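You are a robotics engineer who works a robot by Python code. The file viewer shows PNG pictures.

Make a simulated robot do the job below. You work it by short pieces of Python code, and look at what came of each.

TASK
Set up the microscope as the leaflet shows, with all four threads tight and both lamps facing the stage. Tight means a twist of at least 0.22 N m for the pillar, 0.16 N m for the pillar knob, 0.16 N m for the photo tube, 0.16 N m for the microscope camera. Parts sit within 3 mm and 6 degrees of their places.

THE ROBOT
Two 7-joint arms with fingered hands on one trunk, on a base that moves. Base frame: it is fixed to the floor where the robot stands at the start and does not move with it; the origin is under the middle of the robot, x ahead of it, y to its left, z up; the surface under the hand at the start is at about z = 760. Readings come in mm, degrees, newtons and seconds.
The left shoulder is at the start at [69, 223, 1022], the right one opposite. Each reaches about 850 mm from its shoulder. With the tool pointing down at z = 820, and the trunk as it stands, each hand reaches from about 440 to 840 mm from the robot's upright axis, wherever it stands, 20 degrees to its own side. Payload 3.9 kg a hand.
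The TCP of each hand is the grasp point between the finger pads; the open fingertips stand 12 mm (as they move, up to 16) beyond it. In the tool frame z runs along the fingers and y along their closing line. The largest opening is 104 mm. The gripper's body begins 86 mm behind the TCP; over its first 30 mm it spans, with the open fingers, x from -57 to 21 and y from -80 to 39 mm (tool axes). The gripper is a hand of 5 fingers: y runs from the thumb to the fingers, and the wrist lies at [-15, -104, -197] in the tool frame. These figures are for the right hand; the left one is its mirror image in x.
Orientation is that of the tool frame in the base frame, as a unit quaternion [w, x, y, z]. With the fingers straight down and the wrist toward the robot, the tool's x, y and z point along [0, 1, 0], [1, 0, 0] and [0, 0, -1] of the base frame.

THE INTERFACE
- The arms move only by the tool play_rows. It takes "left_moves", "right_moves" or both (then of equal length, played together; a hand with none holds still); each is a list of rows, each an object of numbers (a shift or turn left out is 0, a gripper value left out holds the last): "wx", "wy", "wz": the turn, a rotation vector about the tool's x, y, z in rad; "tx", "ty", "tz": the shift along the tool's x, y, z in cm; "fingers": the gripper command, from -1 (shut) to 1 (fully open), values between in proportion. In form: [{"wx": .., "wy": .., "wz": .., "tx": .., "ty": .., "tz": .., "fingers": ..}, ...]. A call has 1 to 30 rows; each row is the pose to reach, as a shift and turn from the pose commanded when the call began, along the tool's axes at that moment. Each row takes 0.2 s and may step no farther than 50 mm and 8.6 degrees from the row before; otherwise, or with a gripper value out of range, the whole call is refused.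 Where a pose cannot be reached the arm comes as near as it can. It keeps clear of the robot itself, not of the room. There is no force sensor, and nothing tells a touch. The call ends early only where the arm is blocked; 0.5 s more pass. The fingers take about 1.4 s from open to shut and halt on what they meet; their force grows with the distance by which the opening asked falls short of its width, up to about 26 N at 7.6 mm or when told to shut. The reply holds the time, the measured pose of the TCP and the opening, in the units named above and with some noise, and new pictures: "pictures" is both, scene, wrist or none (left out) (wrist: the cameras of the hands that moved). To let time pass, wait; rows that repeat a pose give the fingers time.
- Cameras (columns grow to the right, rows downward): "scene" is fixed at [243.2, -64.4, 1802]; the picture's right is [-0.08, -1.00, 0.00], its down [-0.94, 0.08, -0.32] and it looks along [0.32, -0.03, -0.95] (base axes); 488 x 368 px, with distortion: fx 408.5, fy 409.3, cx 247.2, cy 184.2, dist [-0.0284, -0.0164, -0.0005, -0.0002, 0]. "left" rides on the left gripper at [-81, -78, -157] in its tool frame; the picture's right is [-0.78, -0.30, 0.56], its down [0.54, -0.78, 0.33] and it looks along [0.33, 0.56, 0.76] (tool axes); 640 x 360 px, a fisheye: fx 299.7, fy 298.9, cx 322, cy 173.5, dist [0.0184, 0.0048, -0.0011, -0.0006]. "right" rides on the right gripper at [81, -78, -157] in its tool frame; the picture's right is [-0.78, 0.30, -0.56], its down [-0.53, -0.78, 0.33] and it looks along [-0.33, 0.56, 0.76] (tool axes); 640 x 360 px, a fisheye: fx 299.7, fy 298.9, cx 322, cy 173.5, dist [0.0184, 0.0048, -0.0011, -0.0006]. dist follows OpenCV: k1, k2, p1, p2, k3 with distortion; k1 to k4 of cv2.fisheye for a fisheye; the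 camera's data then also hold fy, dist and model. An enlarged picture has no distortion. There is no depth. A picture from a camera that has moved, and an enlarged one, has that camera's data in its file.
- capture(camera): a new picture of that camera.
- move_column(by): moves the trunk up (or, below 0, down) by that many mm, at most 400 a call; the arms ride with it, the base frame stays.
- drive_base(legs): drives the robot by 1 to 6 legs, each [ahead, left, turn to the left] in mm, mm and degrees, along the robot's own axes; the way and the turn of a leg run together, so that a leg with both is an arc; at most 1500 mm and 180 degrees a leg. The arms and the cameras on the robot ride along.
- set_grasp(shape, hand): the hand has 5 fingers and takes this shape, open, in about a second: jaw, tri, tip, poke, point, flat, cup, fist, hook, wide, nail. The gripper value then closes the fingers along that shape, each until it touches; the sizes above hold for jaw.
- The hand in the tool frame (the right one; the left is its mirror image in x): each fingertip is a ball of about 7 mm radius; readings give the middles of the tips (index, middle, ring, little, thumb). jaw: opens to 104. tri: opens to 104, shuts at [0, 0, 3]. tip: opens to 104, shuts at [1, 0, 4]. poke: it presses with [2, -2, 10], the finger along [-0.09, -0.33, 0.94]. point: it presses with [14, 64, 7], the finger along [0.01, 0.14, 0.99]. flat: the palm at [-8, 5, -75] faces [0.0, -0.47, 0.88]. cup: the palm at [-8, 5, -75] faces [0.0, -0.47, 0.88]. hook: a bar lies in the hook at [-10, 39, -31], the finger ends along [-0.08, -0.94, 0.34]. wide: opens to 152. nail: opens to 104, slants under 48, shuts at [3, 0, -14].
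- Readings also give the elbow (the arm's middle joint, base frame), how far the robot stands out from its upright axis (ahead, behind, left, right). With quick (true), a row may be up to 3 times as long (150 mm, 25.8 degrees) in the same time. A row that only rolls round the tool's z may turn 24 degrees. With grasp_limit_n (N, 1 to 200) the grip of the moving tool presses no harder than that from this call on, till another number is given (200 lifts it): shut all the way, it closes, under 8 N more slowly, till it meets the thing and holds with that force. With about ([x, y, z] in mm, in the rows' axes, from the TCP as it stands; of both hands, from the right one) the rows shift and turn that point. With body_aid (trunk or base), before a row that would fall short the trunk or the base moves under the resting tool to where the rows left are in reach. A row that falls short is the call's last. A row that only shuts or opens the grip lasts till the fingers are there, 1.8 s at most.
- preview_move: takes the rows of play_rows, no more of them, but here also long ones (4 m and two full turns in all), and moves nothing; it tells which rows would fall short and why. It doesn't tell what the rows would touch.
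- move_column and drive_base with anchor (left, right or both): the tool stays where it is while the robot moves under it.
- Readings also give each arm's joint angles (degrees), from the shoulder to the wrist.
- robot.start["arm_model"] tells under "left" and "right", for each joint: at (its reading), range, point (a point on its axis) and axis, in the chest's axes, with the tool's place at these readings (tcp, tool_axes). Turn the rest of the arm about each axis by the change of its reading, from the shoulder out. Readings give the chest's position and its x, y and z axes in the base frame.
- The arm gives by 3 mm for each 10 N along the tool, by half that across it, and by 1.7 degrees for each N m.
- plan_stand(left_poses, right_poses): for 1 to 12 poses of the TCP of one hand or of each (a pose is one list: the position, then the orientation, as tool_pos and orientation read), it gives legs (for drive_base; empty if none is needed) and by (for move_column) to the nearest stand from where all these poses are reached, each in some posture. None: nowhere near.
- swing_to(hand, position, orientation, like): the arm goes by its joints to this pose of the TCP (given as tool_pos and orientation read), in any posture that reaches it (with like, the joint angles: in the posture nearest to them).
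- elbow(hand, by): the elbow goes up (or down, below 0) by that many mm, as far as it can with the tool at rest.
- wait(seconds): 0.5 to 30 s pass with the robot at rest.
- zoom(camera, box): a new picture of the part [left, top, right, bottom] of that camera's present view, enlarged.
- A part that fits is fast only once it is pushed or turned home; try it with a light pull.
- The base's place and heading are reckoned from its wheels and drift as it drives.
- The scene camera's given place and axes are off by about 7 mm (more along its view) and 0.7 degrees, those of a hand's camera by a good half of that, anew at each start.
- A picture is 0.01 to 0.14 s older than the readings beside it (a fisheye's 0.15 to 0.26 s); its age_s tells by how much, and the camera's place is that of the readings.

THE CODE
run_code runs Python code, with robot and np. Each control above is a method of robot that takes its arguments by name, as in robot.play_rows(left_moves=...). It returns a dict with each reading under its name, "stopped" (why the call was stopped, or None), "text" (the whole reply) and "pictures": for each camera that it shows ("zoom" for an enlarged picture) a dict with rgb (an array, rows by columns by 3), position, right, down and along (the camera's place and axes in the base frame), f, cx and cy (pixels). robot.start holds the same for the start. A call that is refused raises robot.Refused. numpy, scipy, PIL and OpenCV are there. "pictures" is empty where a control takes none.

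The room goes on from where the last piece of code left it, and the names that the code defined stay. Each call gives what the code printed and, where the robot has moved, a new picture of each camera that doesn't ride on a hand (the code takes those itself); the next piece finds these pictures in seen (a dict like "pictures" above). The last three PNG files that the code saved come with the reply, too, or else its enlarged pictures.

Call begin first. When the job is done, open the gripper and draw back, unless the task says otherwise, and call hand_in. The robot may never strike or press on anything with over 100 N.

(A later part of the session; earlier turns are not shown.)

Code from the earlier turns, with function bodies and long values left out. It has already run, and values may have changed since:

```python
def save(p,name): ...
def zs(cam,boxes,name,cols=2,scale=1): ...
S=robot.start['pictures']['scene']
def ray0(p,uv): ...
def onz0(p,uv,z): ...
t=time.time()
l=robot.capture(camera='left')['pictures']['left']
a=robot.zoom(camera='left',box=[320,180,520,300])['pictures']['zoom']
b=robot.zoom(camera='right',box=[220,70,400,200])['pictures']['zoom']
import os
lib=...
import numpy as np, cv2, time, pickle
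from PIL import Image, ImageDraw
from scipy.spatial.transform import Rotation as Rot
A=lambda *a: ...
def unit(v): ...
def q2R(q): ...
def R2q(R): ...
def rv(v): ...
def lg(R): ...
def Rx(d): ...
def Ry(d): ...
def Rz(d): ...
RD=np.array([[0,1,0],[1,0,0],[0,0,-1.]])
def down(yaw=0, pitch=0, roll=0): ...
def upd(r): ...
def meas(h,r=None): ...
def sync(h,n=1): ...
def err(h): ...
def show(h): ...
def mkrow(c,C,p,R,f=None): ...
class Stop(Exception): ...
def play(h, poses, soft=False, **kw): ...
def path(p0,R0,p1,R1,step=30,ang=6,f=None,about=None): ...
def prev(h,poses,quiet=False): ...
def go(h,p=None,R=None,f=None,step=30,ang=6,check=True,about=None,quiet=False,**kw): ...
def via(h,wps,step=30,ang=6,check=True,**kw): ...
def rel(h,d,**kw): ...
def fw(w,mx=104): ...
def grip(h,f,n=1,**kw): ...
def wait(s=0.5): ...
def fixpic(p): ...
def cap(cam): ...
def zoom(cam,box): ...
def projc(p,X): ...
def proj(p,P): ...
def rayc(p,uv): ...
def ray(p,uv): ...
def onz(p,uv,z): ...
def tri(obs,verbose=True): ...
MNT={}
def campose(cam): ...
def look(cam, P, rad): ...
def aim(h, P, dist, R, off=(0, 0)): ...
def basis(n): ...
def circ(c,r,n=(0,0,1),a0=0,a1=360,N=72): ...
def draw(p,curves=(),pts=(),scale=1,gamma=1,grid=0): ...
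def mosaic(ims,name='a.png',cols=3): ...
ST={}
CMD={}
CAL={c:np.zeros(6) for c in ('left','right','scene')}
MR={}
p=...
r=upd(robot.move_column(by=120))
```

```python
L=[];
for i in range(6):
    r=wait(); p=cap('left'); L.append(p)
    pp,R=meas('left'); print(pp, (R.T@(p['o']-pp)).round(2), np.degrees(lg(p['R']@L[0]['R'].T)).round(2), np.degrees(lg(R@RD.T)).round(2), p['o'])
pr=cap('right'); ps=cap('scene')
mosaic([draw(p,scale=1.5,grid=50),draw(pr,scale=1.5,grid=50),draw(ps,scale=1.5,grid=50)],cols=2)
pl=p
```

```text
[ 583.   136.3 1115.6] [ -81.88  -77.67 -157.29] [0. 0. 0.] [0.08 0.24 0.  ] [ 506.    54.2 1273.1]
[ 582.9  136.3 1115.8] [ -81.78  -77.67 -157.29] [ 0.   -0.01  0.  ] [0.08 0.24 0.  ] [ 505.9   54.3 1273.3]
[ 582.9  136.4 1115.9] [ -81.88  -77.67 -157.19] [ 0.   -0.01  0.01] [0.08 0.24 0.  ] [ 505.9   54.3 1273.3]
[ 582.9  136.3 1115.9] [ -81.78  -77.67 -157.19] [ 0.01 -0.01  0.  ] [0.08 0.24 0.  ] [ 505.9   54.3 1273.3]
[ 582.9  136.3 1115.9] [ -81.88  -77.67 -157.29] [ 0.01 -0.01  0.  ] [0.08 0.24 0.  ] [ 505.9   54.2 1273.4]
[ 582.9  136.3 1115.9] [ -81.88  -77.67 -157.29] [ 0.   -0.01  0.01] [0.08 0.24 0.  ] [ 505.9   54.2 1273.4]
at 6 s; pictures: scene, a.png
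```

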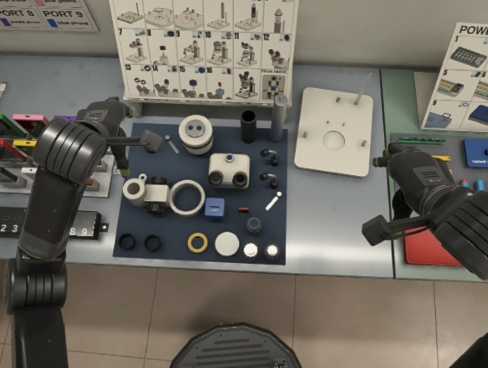

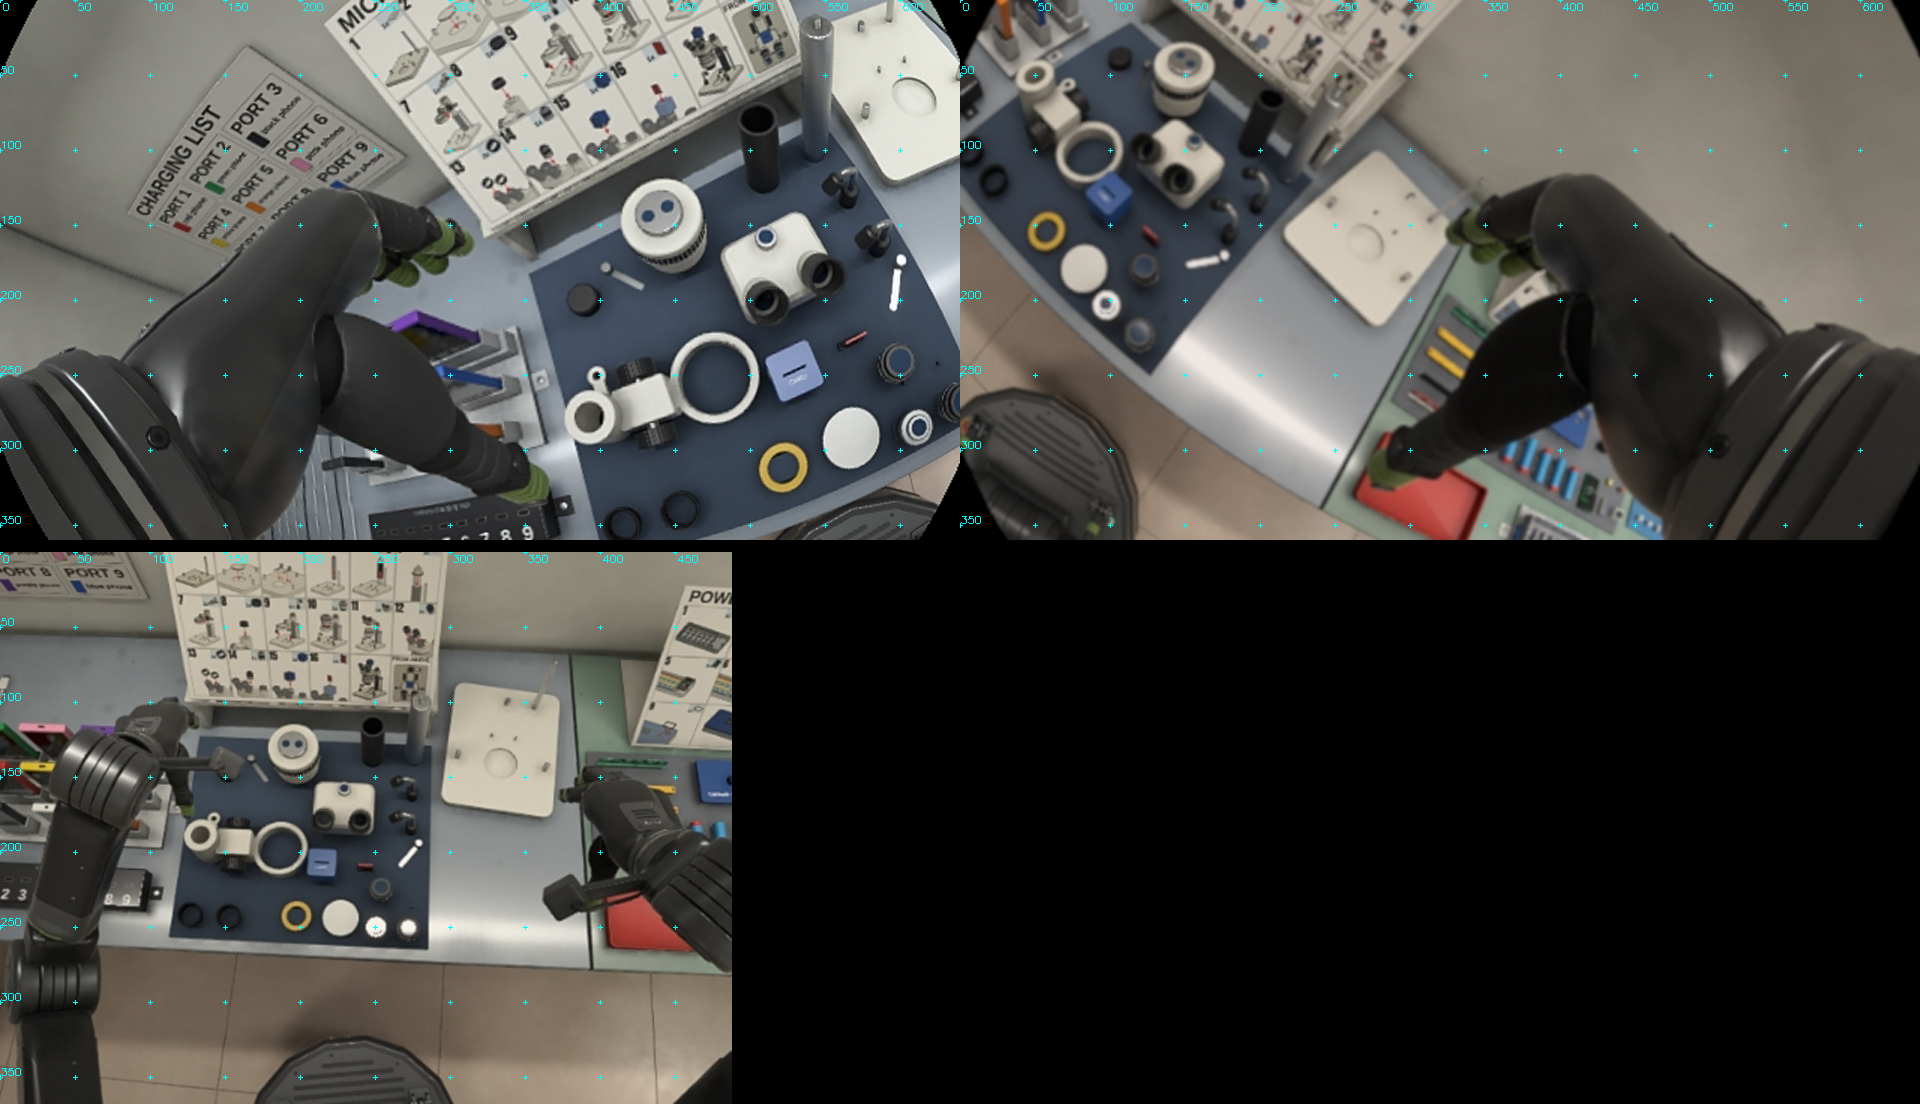

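```python
s=lambda u,v:A(u,v)/1.5
sc=lambda u,v:A(u,v-552)/1.5
rr=lambda u,v:A(u-960,v)/1.5
print('leaflet BL'); tri([(pl,s(484,236)),(ps,sc(186,699))])
print('pillar top'); tri([(pl,s(817,24)),(ps,sc(422,699)),(pr,rr(1338,92))])
print('rod top'); tri([(ps,sc(556,661)),(pr,rr(1484,180))])
print('sleeve top'); tri([(pl,s(758,119)),(ps,sc(373,727)),(pr,rr(1271,98))])
print('zoom top'); tri([(pl,s(659,210)),(ps,sc(293,744)),(pr,rr(1185,60))])
print('recess'); tri([(pl,s(913,96)),(ps,sc(501,762)),(pr,rr(1365,243))])
print('plate'); tri([(pl,s(851,437)),(ps,sc(341,917)),(pr,rr(1083,268))])
print('washer'); tri([(pl,s(783,467)),(ps,sc(297,916)),(pr,rr(1046,231))])
print('cam'); tri([(pl,s(794,369)),(ps,sc(322,862)),(pr,rr(1109,192))])
print('carrier top'); tri([(pl,s(589,417)),(ps,sc(199,833)),(pr,rr(1035,76))])
print('n7'); tri([(pl,s(405,163)),(ps,sc(192,603))])
print('mat corner'); tri([(pl,s(530,272)),(ps,sc(199,737))])
print('leaflet BR'); tri([(pr,rr(1368,112)),(ps,sc(435,708))])
```

```text
leaflet BL
tri [781.1 193.6 928.2] miss [2.56, 2.56]
pillar top
tri [ 727.3 -179.1  973.4] miss [3.18, 6.1, 3.83]
rod top
tri [ 789.  -408.5  949.9] miss [3.82, 3.82]
sleeve top
tri [ 733.1 -104.3  889. ] miss [4.61, 7.44, 3.45]
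zoom top
tri [720.1  31.1 872.5] miss [4.94, 6.09, 1.34]
recess
tri [ 699.7 -336.9  777.4] miss [2.47, 7.27, 5.02]
plate
tri [439.6 -25.3 775.8] miss [2.55, 6.6, 4.37]
washer
tri [448.8  49.  773. ] miss [3.13, 7.04, 4.42]
cam
tri [529.1  -1.9 811. ] miss [3.01, 6.6, 3.86]
carrier top
tri [584.2 194.8 841.5] miss [3.24, 3.5, 1.7]
n7
tri [ 875.3  186.3 1013.9] miss [34.9, 34.9]
mat corner
tri [724.2 174.1 907.8] miss [1.78, 1.78]
leaflet BR
tri [ 695.  -208.6 1003.4] miss [11.87, 11.87]
at 6 s; pictures: none, as the robot has not moved
```

```python
CMD['left']=(A(581.8,136.9,1115.4),RD.copy()); CMD['right']=(A(417.2,-294.8,1196.2),RD.copy())
show('left'); show('right')
HM={}
poly=np.array([(0,370),(130,320),(240,240),(330,178),(400,195),(480,230),(445,280),(350,320),(445,405),(556,465),(556,510),(450,488),(325,440),(245,545),(0,545)])/1.5
for h in ('left','right'):
    m=np.zeros((360,640),np.uint8); q=poly.copy()
    if h=='right': q[:,0]=644-q[:,0]; q[:,1]-=3
    cv2.fillPoly(m,[q.astype(np.int32)],1); HM[h]=cv2.dilate(m,np.ones((11,11),np.uint8))
def vis(h,P,m=20):
    q=campose(h); X=(A(P)-q['o'])@q['R']; u,v=proj(q,P)
    return X[2]>0.45*np.linalg.norm(X) and m<u<640-m and m<v<360-m and not HM[h][int(v),int(u)]
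VIEWS=[]
TG={'disc':((445,5,773),110),'ring':((570,90,790),110),'zoom':((690,-10,850),110),'base':((720,-345,780),140),'front':((480,-120,790),110)}
def takeview(h):
    wait(0.5); v=dict(h=h,cmd=CMD[h],meas=meas(h),J=ST['r'][h+'_joint angles'],raw=cap(h),z={})
    for n,(P,rad) in TG.items():
        if vis(h,P): v['z'][n]=look(h,P,rad)
    VIEWS.append(v); c,C=CMD[h]; p,R=meas(h); q=v['raw']
    print('  view',len(VIEWS)-1,list(v['z']),'cam-cmd',(C.T@(q['og']-c)).round(1),np.degrees(lg((C@MR[h]).T@q['Rg'])).round(2),'cam-meas',(R.T@(q['og']-p)).round(1),np.degrees(lg((R@MR[h]).T@q['Rg'])).round(2))
    return v
takeview('left')
for p,R in [((520,120,1020),down(-25,10)),((560,40,1040),down(-55,10)),((500,150,960),down(-40,-10)),((600,20,1060),down(-70,0)),((560,200,1000),down(-10,-15,-15)),((470,60,980),down(-30,20,15))]:
    try:
        go('left',p,R); takeview('left')
    except Stop as e: print('skip',e)
mosaic([v['raw'] for v in VIEWS],cols=3)
```

```text
left pos [ 582.9  136.3 1115.9] err [ 1.1 -0.6  0.5] rot [0.08 0.24 0.  ] w 103.8 J [78.1, 15.4, -32.4, 87.3, 33.1, -112.1, 32.8]
right pos [ 417.4 -295.6 1195.3] err [ 0.2 -0.8 -0.9] rot [ 0.16 -0.16 -0.08] w 103.5 J [95.8, 58.5, -42.7, 113.1, -100.1, 111.7, -134.6]
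  view 0 ['disc', 'ring', 'zoom', 'base', 'front'] cam-cmd [ -82.7  -75.9 -158. ] [-0.39 -0.08  0.07] cam-meas [ -81.9  -77.7 -157.2] [-0.18 -0.15 -0.05]
left pos [ 518.4  120.9 1020.8] err [-1.6  0.9  0.8] rot [-0.21 -0.    0.23] w 103.8 J [55.3, 27.8, -29.7, 113.9, 43.3, -93.5, 22.4]
  view 1 ['disc', 'ring', 'zoom', 'base', 'front'] cam-cmd [ -79.5  -78.4 -158.3] [-0.18 -0.01 -0.29] cam-meas [ -80.   -77.4 -157.5] [-0.06 -0.   -0.05]
left pos [ 558.2   42.9 1040.4] err [-1.8  2.9  0.4] rot [-0.25  0.07  0.03] w 103.8 J [65.6, 17.9, -32.2, 90.3, 61.9, -85.8, -8.2]
  view 2 ['disc', 'ring', 'zoom', 'base', 'front'] cam-cmd [ -78.8  -79.1 -159. ] [ 0.1  -0.21 -0.29] cam-meas [ -79.3  -75.4 -158.1] [-0.05 -0.15 -0.13]
left pos [499.9 151.9 962.2] err [-0.1  1.9  2.2] rot [0.   0.01 0.15] w 103.8 J [58.6, 30.0, -35.0, 101.3, 58.3, -99.9, 5.7]
  view 3 ['disc', 'ring', 'zoom', 'front'] cam-cmd [ -80.3  -78.4 -159.8] [-0.11 -0.07 -0.05] cam-meas [ -81.8  -76.8 -157.6] [-0.03 -0.06  0.07]
left pos [ 599.1   24.4 1061. ] err [-0.9  4.4  1. ] rot [0.19 0.27 0.39] w 103.8 J [81.5, 7.3, -36.6, 59.0, 68.3, -92.9, -30.5]
  view 4 ['disc', 'ring', 'zoom', 'base', 'front'] cam-cmd [ -81.6  -79.1 -159.6] [-0.29 -0.14 -0.37] cam-meas [ -81.8  -75.8 -158.1] [ 0.02 -0.05 -0.12]
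left pos [ 558.6  201.7 1000.3] err [-1.4  1.7  0.3] rot [-0.03  0.24  0.07] w 103.8 J [65.5, 29.6, -29.6, 83.3, 58.0, -102.1, 26.5]
  view 5 ['disc', 'ring', 'zoom', 'front'] cam-cmd [ -80.   -78.5 -158.5] [-0.3  -0.08 -0.06] cam-meas [ -81.4  -77.9 -157.7] [-0.   -0.21 -0.05]
left pos [468.7  61.7 981.1] err [-1.3  1.7  1.1] rot [-0.05  0.02  0.02] w 103.8 J [51.4, 28.3, -50.4, 130.0, 17.4, -90.0, 33.2]
  view 6 ['disc', 'ring', 'zoom', 'front'] cam-cmd [ -79.8  -79.1 -158.2] [-0.07  0.02 -0.12] cam-meas [ -82.   -78.  -156.3] [-0.04 -0.25 -0.02]
at 22 s; pictures: scene, a.png
```

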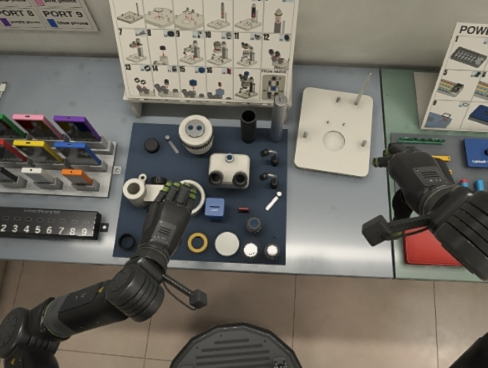

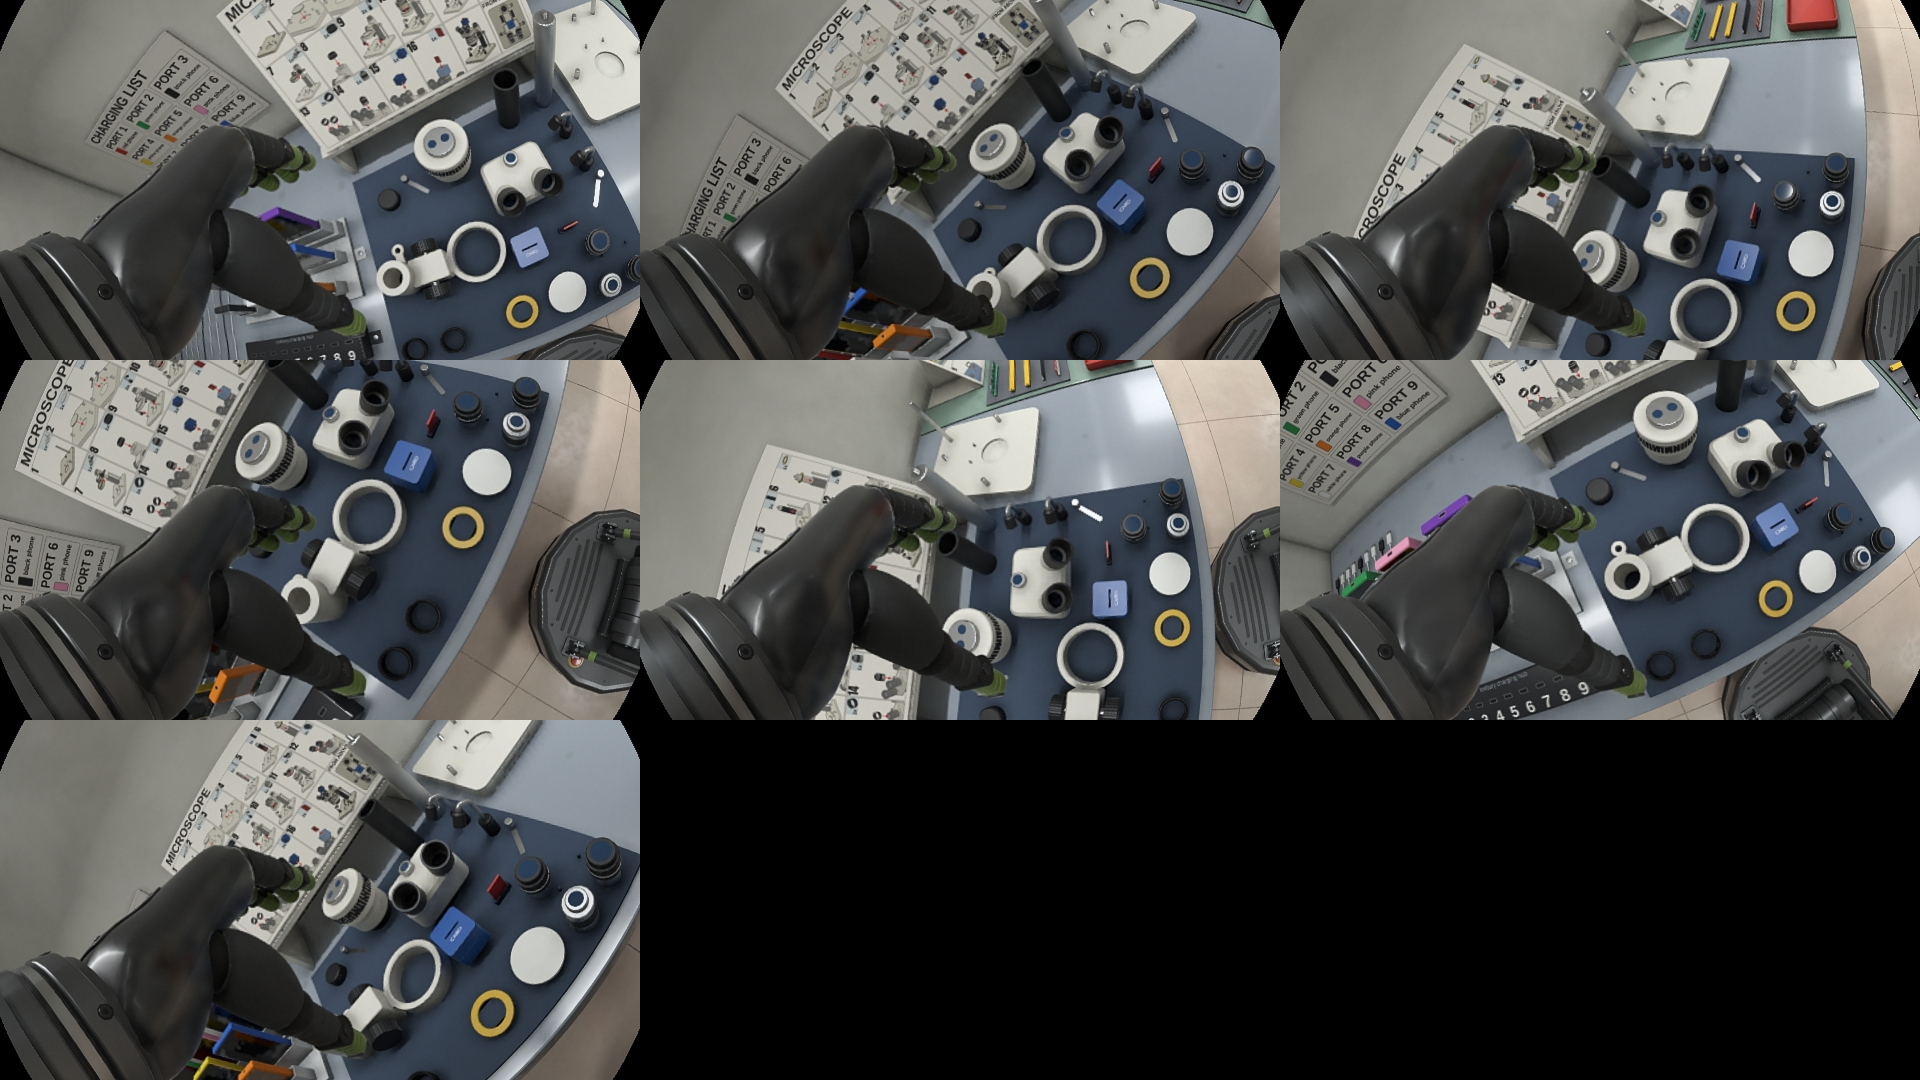

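```python
go('left',(500,150,1060),down(-30,15))
top=[look('left',(930,y,1080),130) for y in (100,-100)]
go('left',(450,330,1080),down(-20,10))
takeview('right')
for p,R in [((520,-200,1040),down(20,10)),((560,-120,1040),down(55,10)),((500,-200,960),down(40,-10)),((600,-100,1060),down(70,0)),((560,-260,1000),down(10,-15,15)),((470,-130,980),down(30,20,-15)),((600,-400,1000),down(25,10))]:
    try:
        go('right',p,R); takeview('right')
    except Stop as e: print('skip',e)
mosaic([v['raw'] for v in VIEWS[7:]],cols=3)
mosaic(top,'b.png')
```

```text
left pos [ 498.4  153.8 1061.4] err [-1.6  3.8  1.4] rot [-0.01  0.03  0.  ] w 103.8 J [58.4, 40.5, -29.1, 118.8, 57.0, -85.3, 21.9]
left pos [ 448.6  331.8 1079.5] err [-1.4  1.8 -0.5] rot [-0.04 -0.05 -0.2 ] w 103.8 J [44.4, 65.9, -7.7, 117.9, 76.3, -84.5, 13.8]
  view 7 ['disc', 'ring', 'zoom', 'base', 'front'] cam-cmd [  81.5  -79.9 -156. ] [0.18 0.08 0.03] cam-meas [  79.8  -77.7 -155.5] [ 0.05  0.1  -0.17]
right pos [ 518.  -198.  1038.5] err [-2.   2.  -1.5] rot [-0.02 -0.13  0.1 ] w 103.7 J [75.5, 54.7, -54.8, 114.6, -117.9, 73.9, -145.3]
  view 8 ['disc', 'ring', 'zoom', 'front'] cam-cmd [  84.9  -80.1 -157.9] [ 0.13  0.01 -0.12] cam-meas [  82.4  -78.5 -159.2] [ 0.11  0.05 -0.02]
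PREVIEW: right hand would fall short: row 5, 6 (row 5: joint 7 at its end (1 is at the shoulder); short by 13.0 mm and 6.0 degrees; another posture of the arm reaches the last pose; with body_aid the robot looks for a place from which the rows are in reach)
right fingertips at the last pose, as now bent (base frame): [[587.0, -68.0, 1047.0], [602.0, -77.0, 1046.0], [615.0, -87.0, 1050.0], [625.0, -100.0, 1069.0], [526.0, -166.0, 1028.0]]
skip preview
right pos [ 500.5 -200.8  960.8] err [ 0.5 -0.8  0.8] rot [ 0.12 -0.02  0.11] w 103.7 J [75.0, 49.0, -60.8, 101.3, -102.6, 80.1, -172.4]
  view 9 ['disc', 'zoom', 'front'] cam-cmd [  81.6  -79.2 -158. ] [0.09 0.03 0.06] cam-meas [  82.5  -78.1 -157.1] [-0.16 -0.06  0.07]
PREVIEW: right hand would fall short: row 1, 2, 3, 4, 5, 6 (row 1: joint 7 at its end (1 is at the shoulder); short by 18.0 mm and 3.0 degrees; another posture of the arm reaches the last pose; with body_aid the robot looks for a place from which the rows are in reach)
right fingertips at the last pose, as now bent (base frame): [[613.0, -42.0, 1057.0], [630.0, -47.0, 1056.0], [646.0, -53.0, 1060.0], [659.0, -60.0, 1079.0], [579.0, -154.0, 1058.0]]
skip preview
right pos [ 559.8 -258.4 1001.7] err [-0.2  1.6  1.7] rot [-0.02  0.42 -0.29] w 103.7 J [80.1, 46.9, -57.5, 80.2, -99.1, 85.4, -154.1]
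  view 10 ['disc', 'ring', 'zoom', 'front'] cam-cmd [  84.   -77.3 -157.6] [-0.21  0.17  0.06] cam-meas [  81.7  -77.5 -156.4] [-0.01  0.17 -0.05]
right pos [ 469.5 -128.4  980.4] err [-0.5  1.6  0.4] rot [ 0.05  0.02 -0.02] w 103.7 J [67.5, 51.0, -67.2, 133.4, -152.0, 73.9, -132.3]
  view 11 ['disc', 'ring', 'zoom', 'front'] cam-cmd [  83.1  -78.  -158.6] [-0.17 -0.05  0.13] cam-meas [  81.8  -79.6 -157.4] [0.02 0.06 0.06]
PREVIEW: right hand would fall short: row 9, 10, 11 (row 9: joint 7 at its end (1 is at the shoulder); short by 20.0 mm and 2.0 degrees; another posture of the arm reaches the last pose; with body_aid the robot looks for a place from which the rows are in reach)
right fingertips at the last pose, as now bent (base frame): [[649.0, -369.0, 1007.0], [657.0, -384.0, 1007.0], [663.0, -400.0, 1011.0], [665.0, -415.0, 1029.0], [547.0, -423.0, 988.0]]
skip preview
at 36 s; pictures: scene, a.png, b.png
```

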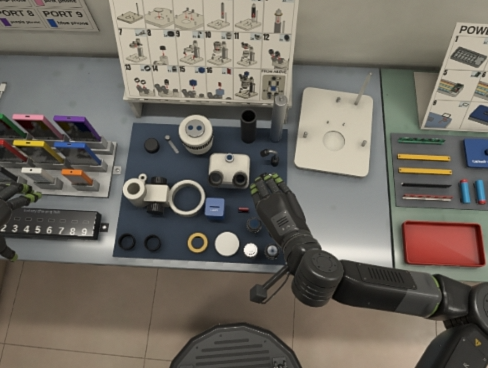

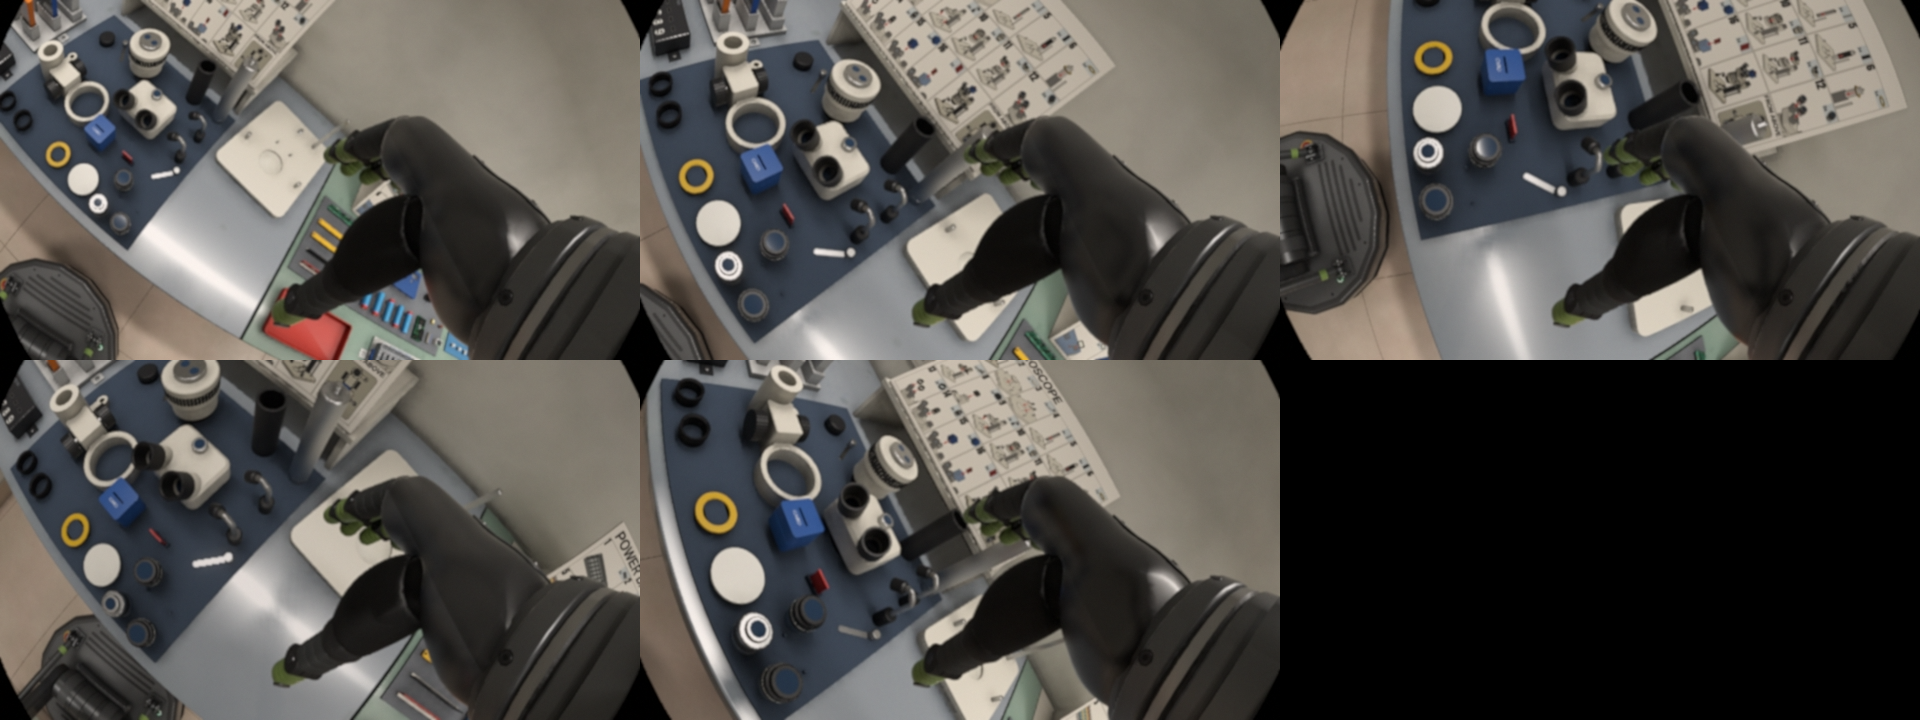

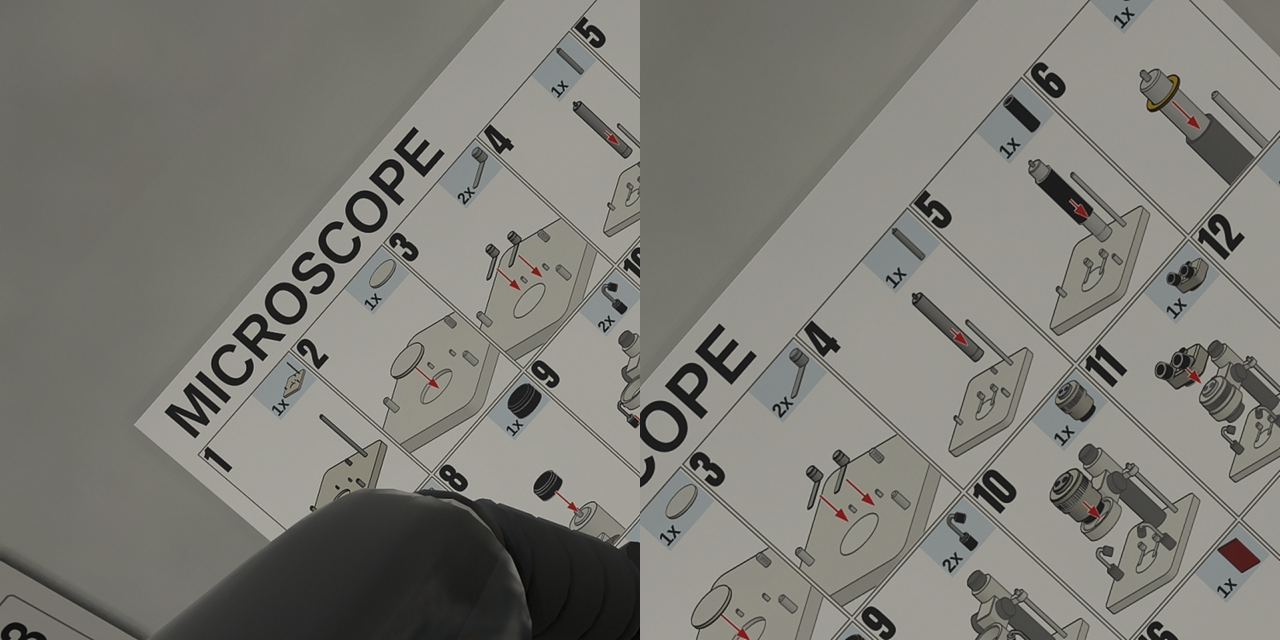

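```python
go('right',(430,-280,1150),down(15,15))
try:
    r=upd(robot.swing_to(hand='right',position=[430,-280,1150],orientation=R2q(down(15,15)),like=[65,50,-30,120,60,-90,25])); print(r['text']); show('right')
except robot.Refused as e: print('refused',e)
```

```text
right pos [ 430.7 -279.2 1151. ] err [0.7 0.8 1. ] rot [-0.2   0.07  0.13] w 103.7 J [85.1, 74.5, -45.7, 125.1, -100.3, 78.5, -145.3]
t: 43.8
left_tool_pos: [448.5, 332.2, 1080.1]
left_orientation: [0.071, 0.817, 0.57, 0.05]
left_gripper_width: 103.8
left_shape: jaw
left_fingertips: [[-5.8, 58.4, 2.5], [11.3, 58.9, 3.3], [27.5, 60.3, -0.7], [43.7, 57.3, -18.7], [0.2, -58.8, 1.6]]
left_joint angles: [43.9, 65.5, -7.0, 118.0, 76.0, -84.9, 13.7]
left_elbow: [130.0, 518.4, 1061.3]
right_tool_pos: [430.2, -280.1, 1149.6]
right_orientation: [0.08, 0.604, 0.786, 0.106]
right_gripper_width: 103.7
right_shape: jaw
right_fingertips: [[5.7, 57.8, 3.1], [-10.9, 59.8, 3.8], [-28.0, 58.7, -0.1], [-42.0, 57.0, -19.7], [0.8, -59.2, 1.2]]
right_joint angles: [82.4, 74.1, -42.5, 125.5, 79.2, -79.2, 35.0]
right_elbow: [129.2, -533.7, 1147.6]
trunk travel left (down, up): [-270.0, 121.0]
robot x, y, heading: [-1.3, -0.2, -0.2]
stands out: [524.0, 384.0, 598.0, 609.0]
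chest position: [-13.5, 0.3, 1155.4]
chest axes: [[0.9985, 0.0, -0.0544], [0.0, 1.0, -0.0001], [0.0544, 0.0001, 0.9985]]
right pos [ 430.2 -280.1 1149.6] err [ 0.2 -0.1 -0.4] rot [ 0.19 -0.22 -0.06] w 103.7 J [82.4, 74.1, -42.5, 125.5, 79.2, -79.2, 35.0]
at 44 s; pictures: scene
```

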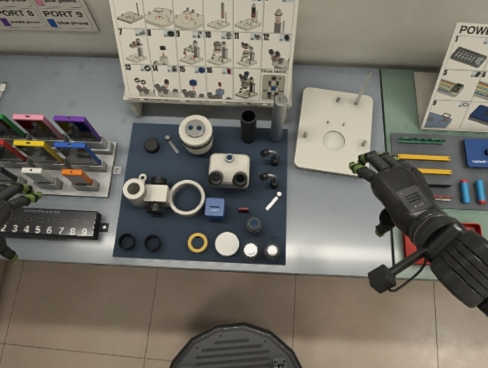

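```python
def resync(h,p=None,R=None):
    c,C=CMD[h]; p=c if p is None else A(p); R=C if R is None else R
    r=upd(robot.swing_to(hand=h,position=[float(x) for x in p],orientation=R2q(R),like=ST['r'][h+'_joint angles']))
    CMD[h]=(p,R.copy()); show(h)
resync('left')
for p,R in [((560,-120,1040),down(55,10)),((600,-100,1060),down(75,0)),((620,-380,1000),down(25,10)),((560,-400,960),down(-10,0)),((560,-330,950),down(-35,0)),((520,-60,1000),down(20,0,10)),((450,-330,1080),down(15,10))]:
    try:
        go('right',p,R); takeview('right')
    except Stop as e: print('skip',e)
mosaic([v['raw'] for v in VIEWS[12:]],cols=3)
SV=dict(h='scene',raw=cap('scene'),z={n:look('scene',P,rad*0.9) for n,(P,rad) in TG.items()})
```

```text
left pos [ 449.9  330.1 1080.4] err [-0.1  0.1  0.4] rot [-0.04 -0.05 -0.2 ] w 103.8 J [50.1, 73.2, -18.4, 117.9, 80.1, -76.5, 15.8]
right pos [ 559.4 -121.8 1038.1] err [-0.6 -1.8 -1.9] rot [-0.08  0.18 -0.15] w 103.7 J [77.4, 40.0, -54.5, 90.8, 85.6, -68.6, -10.5]
  view 12 ['disc', 'ring', 'zoom', 'front'] cam-cmd [  81.   -78.5 -154.8] [-0.08 -0.07  0.01] cam-meas [  81.7  -77.2 -156.2] [ 0.12  0.03 -0.11]
right pos [ 600.4 -101.1 1059.3] err [ 0.4 -1.1 -0.7] rot [-0.2   0.26  0.18] w 103.7 J [89.2, 22.1, -57.2, 57.9, 94.1, -86.4, -40.2]
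  view 13 ['disc', 'ring', 'zoom', 'front'] cam-cmd [  80.9  -78.5 -157. ] [-0.01 -0.18  0.02] cam-meas [  81.9  -79.8 -156.6] [ 0.08  0.23 -0.01]
right pos [ 619.9 -381.1 1000.8] err [-0.1 -1.1  0.8] rot [ 0.08  0.22 -0.23] w 103.7 J [72.6, 56.6, -51.2, 73.8, 84.4, -61.2, -15.3]
  view 14 ['ring', 'zoom', 'base'] cam-cmd [  81.4  -77.9 -158.9] [-0.05  0.05  0.21] cam-meas [  82.3  -78.2 -157.8] [ 0.18  0.15 -0.  ]
right pos [ 561.5 -401.7  961.2] err [ 1.5 -1.7  1.2] rot [ 0.07 -0.09 -0.23] w 103.7 J [70.3, 63.6, -58.3, 93.1, 58.6, -71.2, 37.5]
  view 15 ['base'] cam-cmd [  79.1  -78.6 -156.8] [ 0.07 -0.01  0.08] cam-meas [  80.3  -79.9 -155.5] [ 0.07 -0.03 -0.1 ]
right pos [ 560.  -329.7  950. ] err [0.  0.3 0. ] rot [ 0.   -0.26  0.18] w 103.7 J [72.8, 51.5, -62.6, 98.4, 42.8, -92.5, 72.6]
  view 16 ['base'] cam-cmd [  80.9  -79.9 -158.6] [ 0.35 -0.12 -0.01] cam-meas [  81.5  -79.3 -158.5] [ 0.11  0.04 -0.02]
right pos [ 520.9  -61.8 1000.4] err [ 0.9 -1.8  0.4] rot [ 0.19  0.09 -0.06] w 103.7 J [76.7, 33.6, -60.7, 103.4, 61.5, -79.0, 45.9]
  view 17 ['disc', 'ring', 'front'] cam-cmd [  80.6  -77.2 -158.7] [-0.09 -0.17  0.04] cam-meas [  82.8  -77.8 -158. ] [-0.12 -0.03 -0.12]
right pos [ 450.5 -328.8 1080.5] err [0.5 1.2 0.5] rot [ 0.01 -0.15  0.01] w 103.7 J [71.1, 80.1, -44.7, 119.9, 79.5, -69.0, 24.8]
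  view 18 ['disc', 'ring', 'zoom', 'base', 'front'] cam-cmd [  81.3  -76.2 -157. ] [ 0.18  0.09 -0.01] cam-meas [  80.3  -76.6 -156.9] [ 0.06 -0.   -0.03]
at 65 s; pictures: scene, a.png
```

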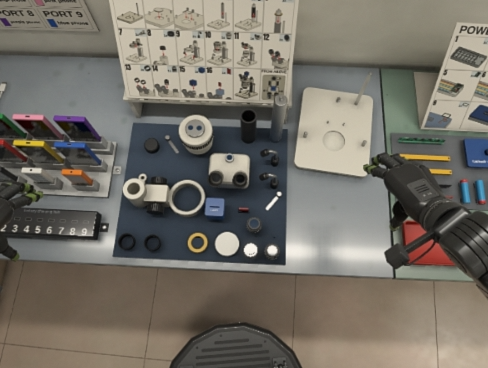

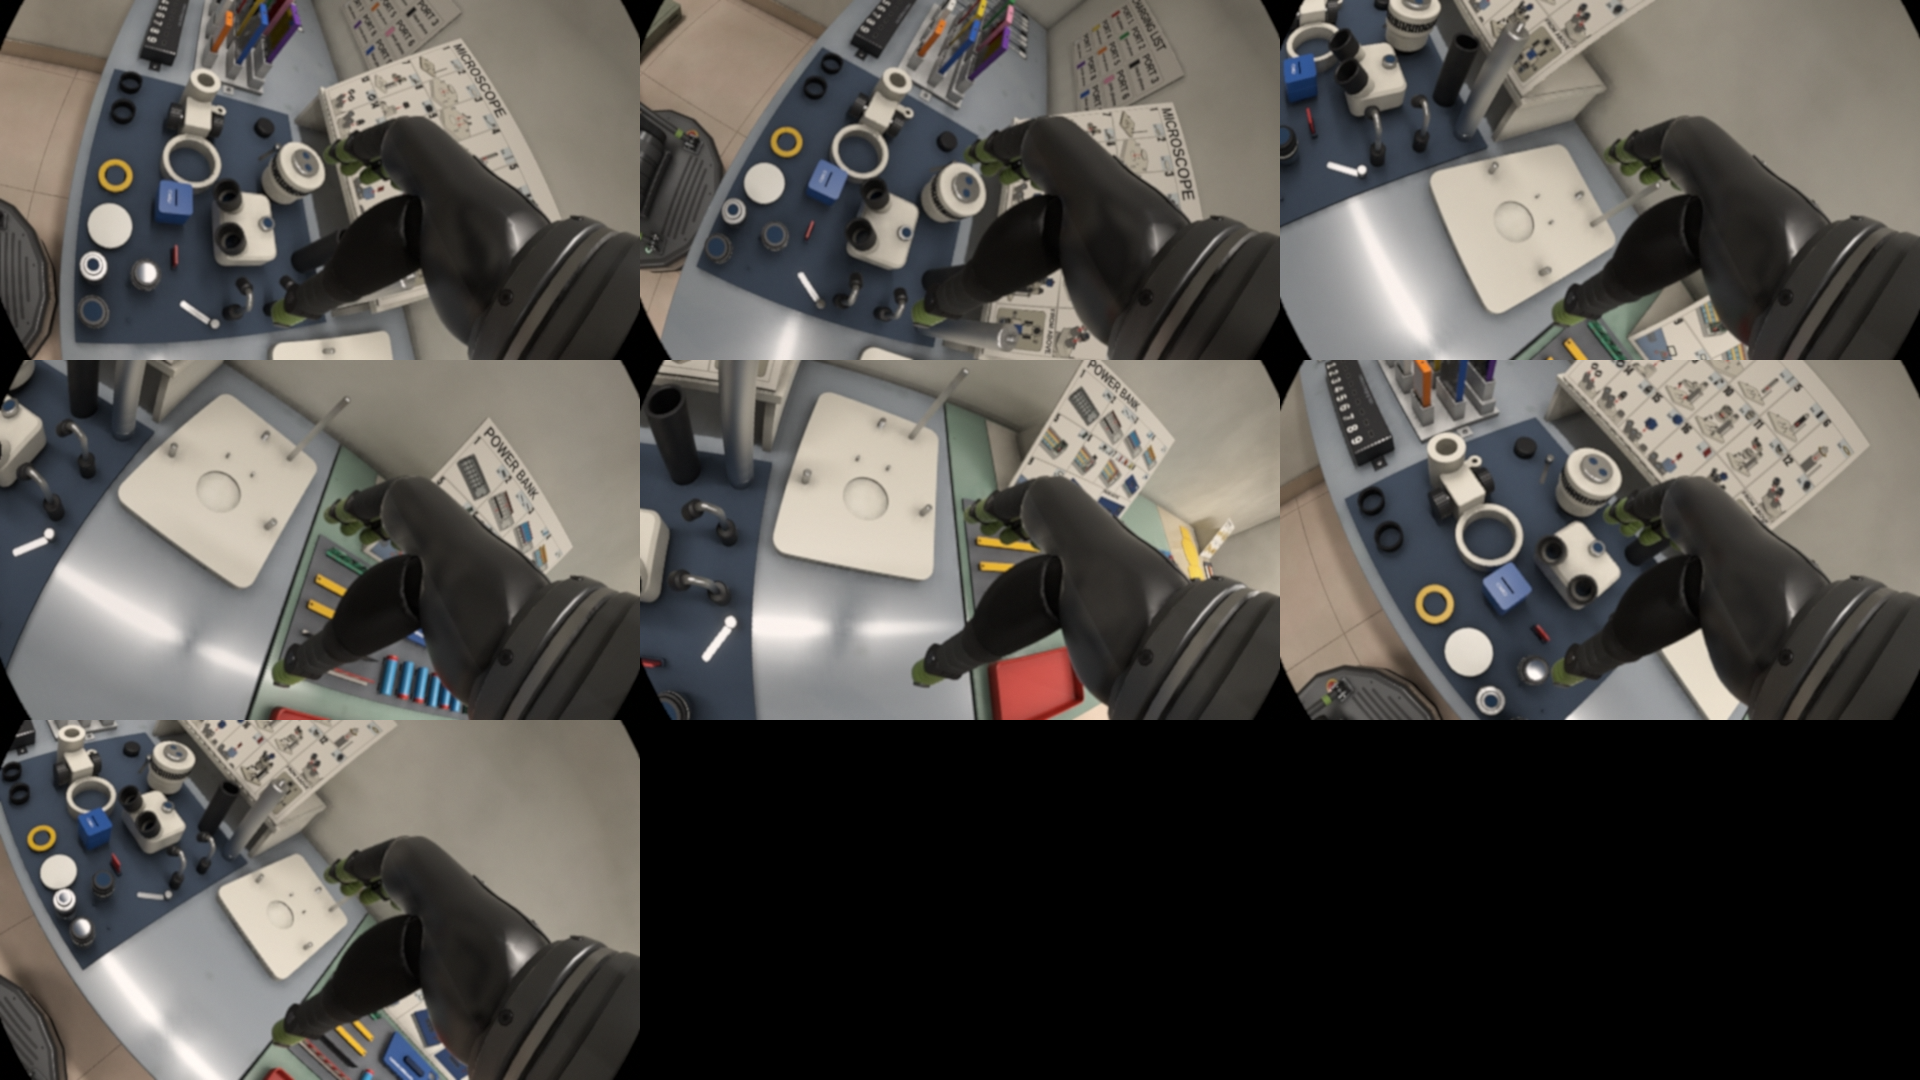

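```python
C0={'plate':(439.6,-25.3,775.8,30),'washO':(448.8,49,773,25),'washI':(448.8,49,773,16.5),'recess':(699.7,-336.9,777.4,30),'ringO':(563,72,783,48)}
cs=[circ(c[:3],c[3]) for c in C0.values()]
mosaic([draw(VIEWS[i]['z'][n],cs) for i,n in [(6,'disc'),(3,'ring'),(1,'zoom'),(11,'disc'),(14,'base'),(4,'base')]])
```

```text
at 65 s; pictures: a.png
```

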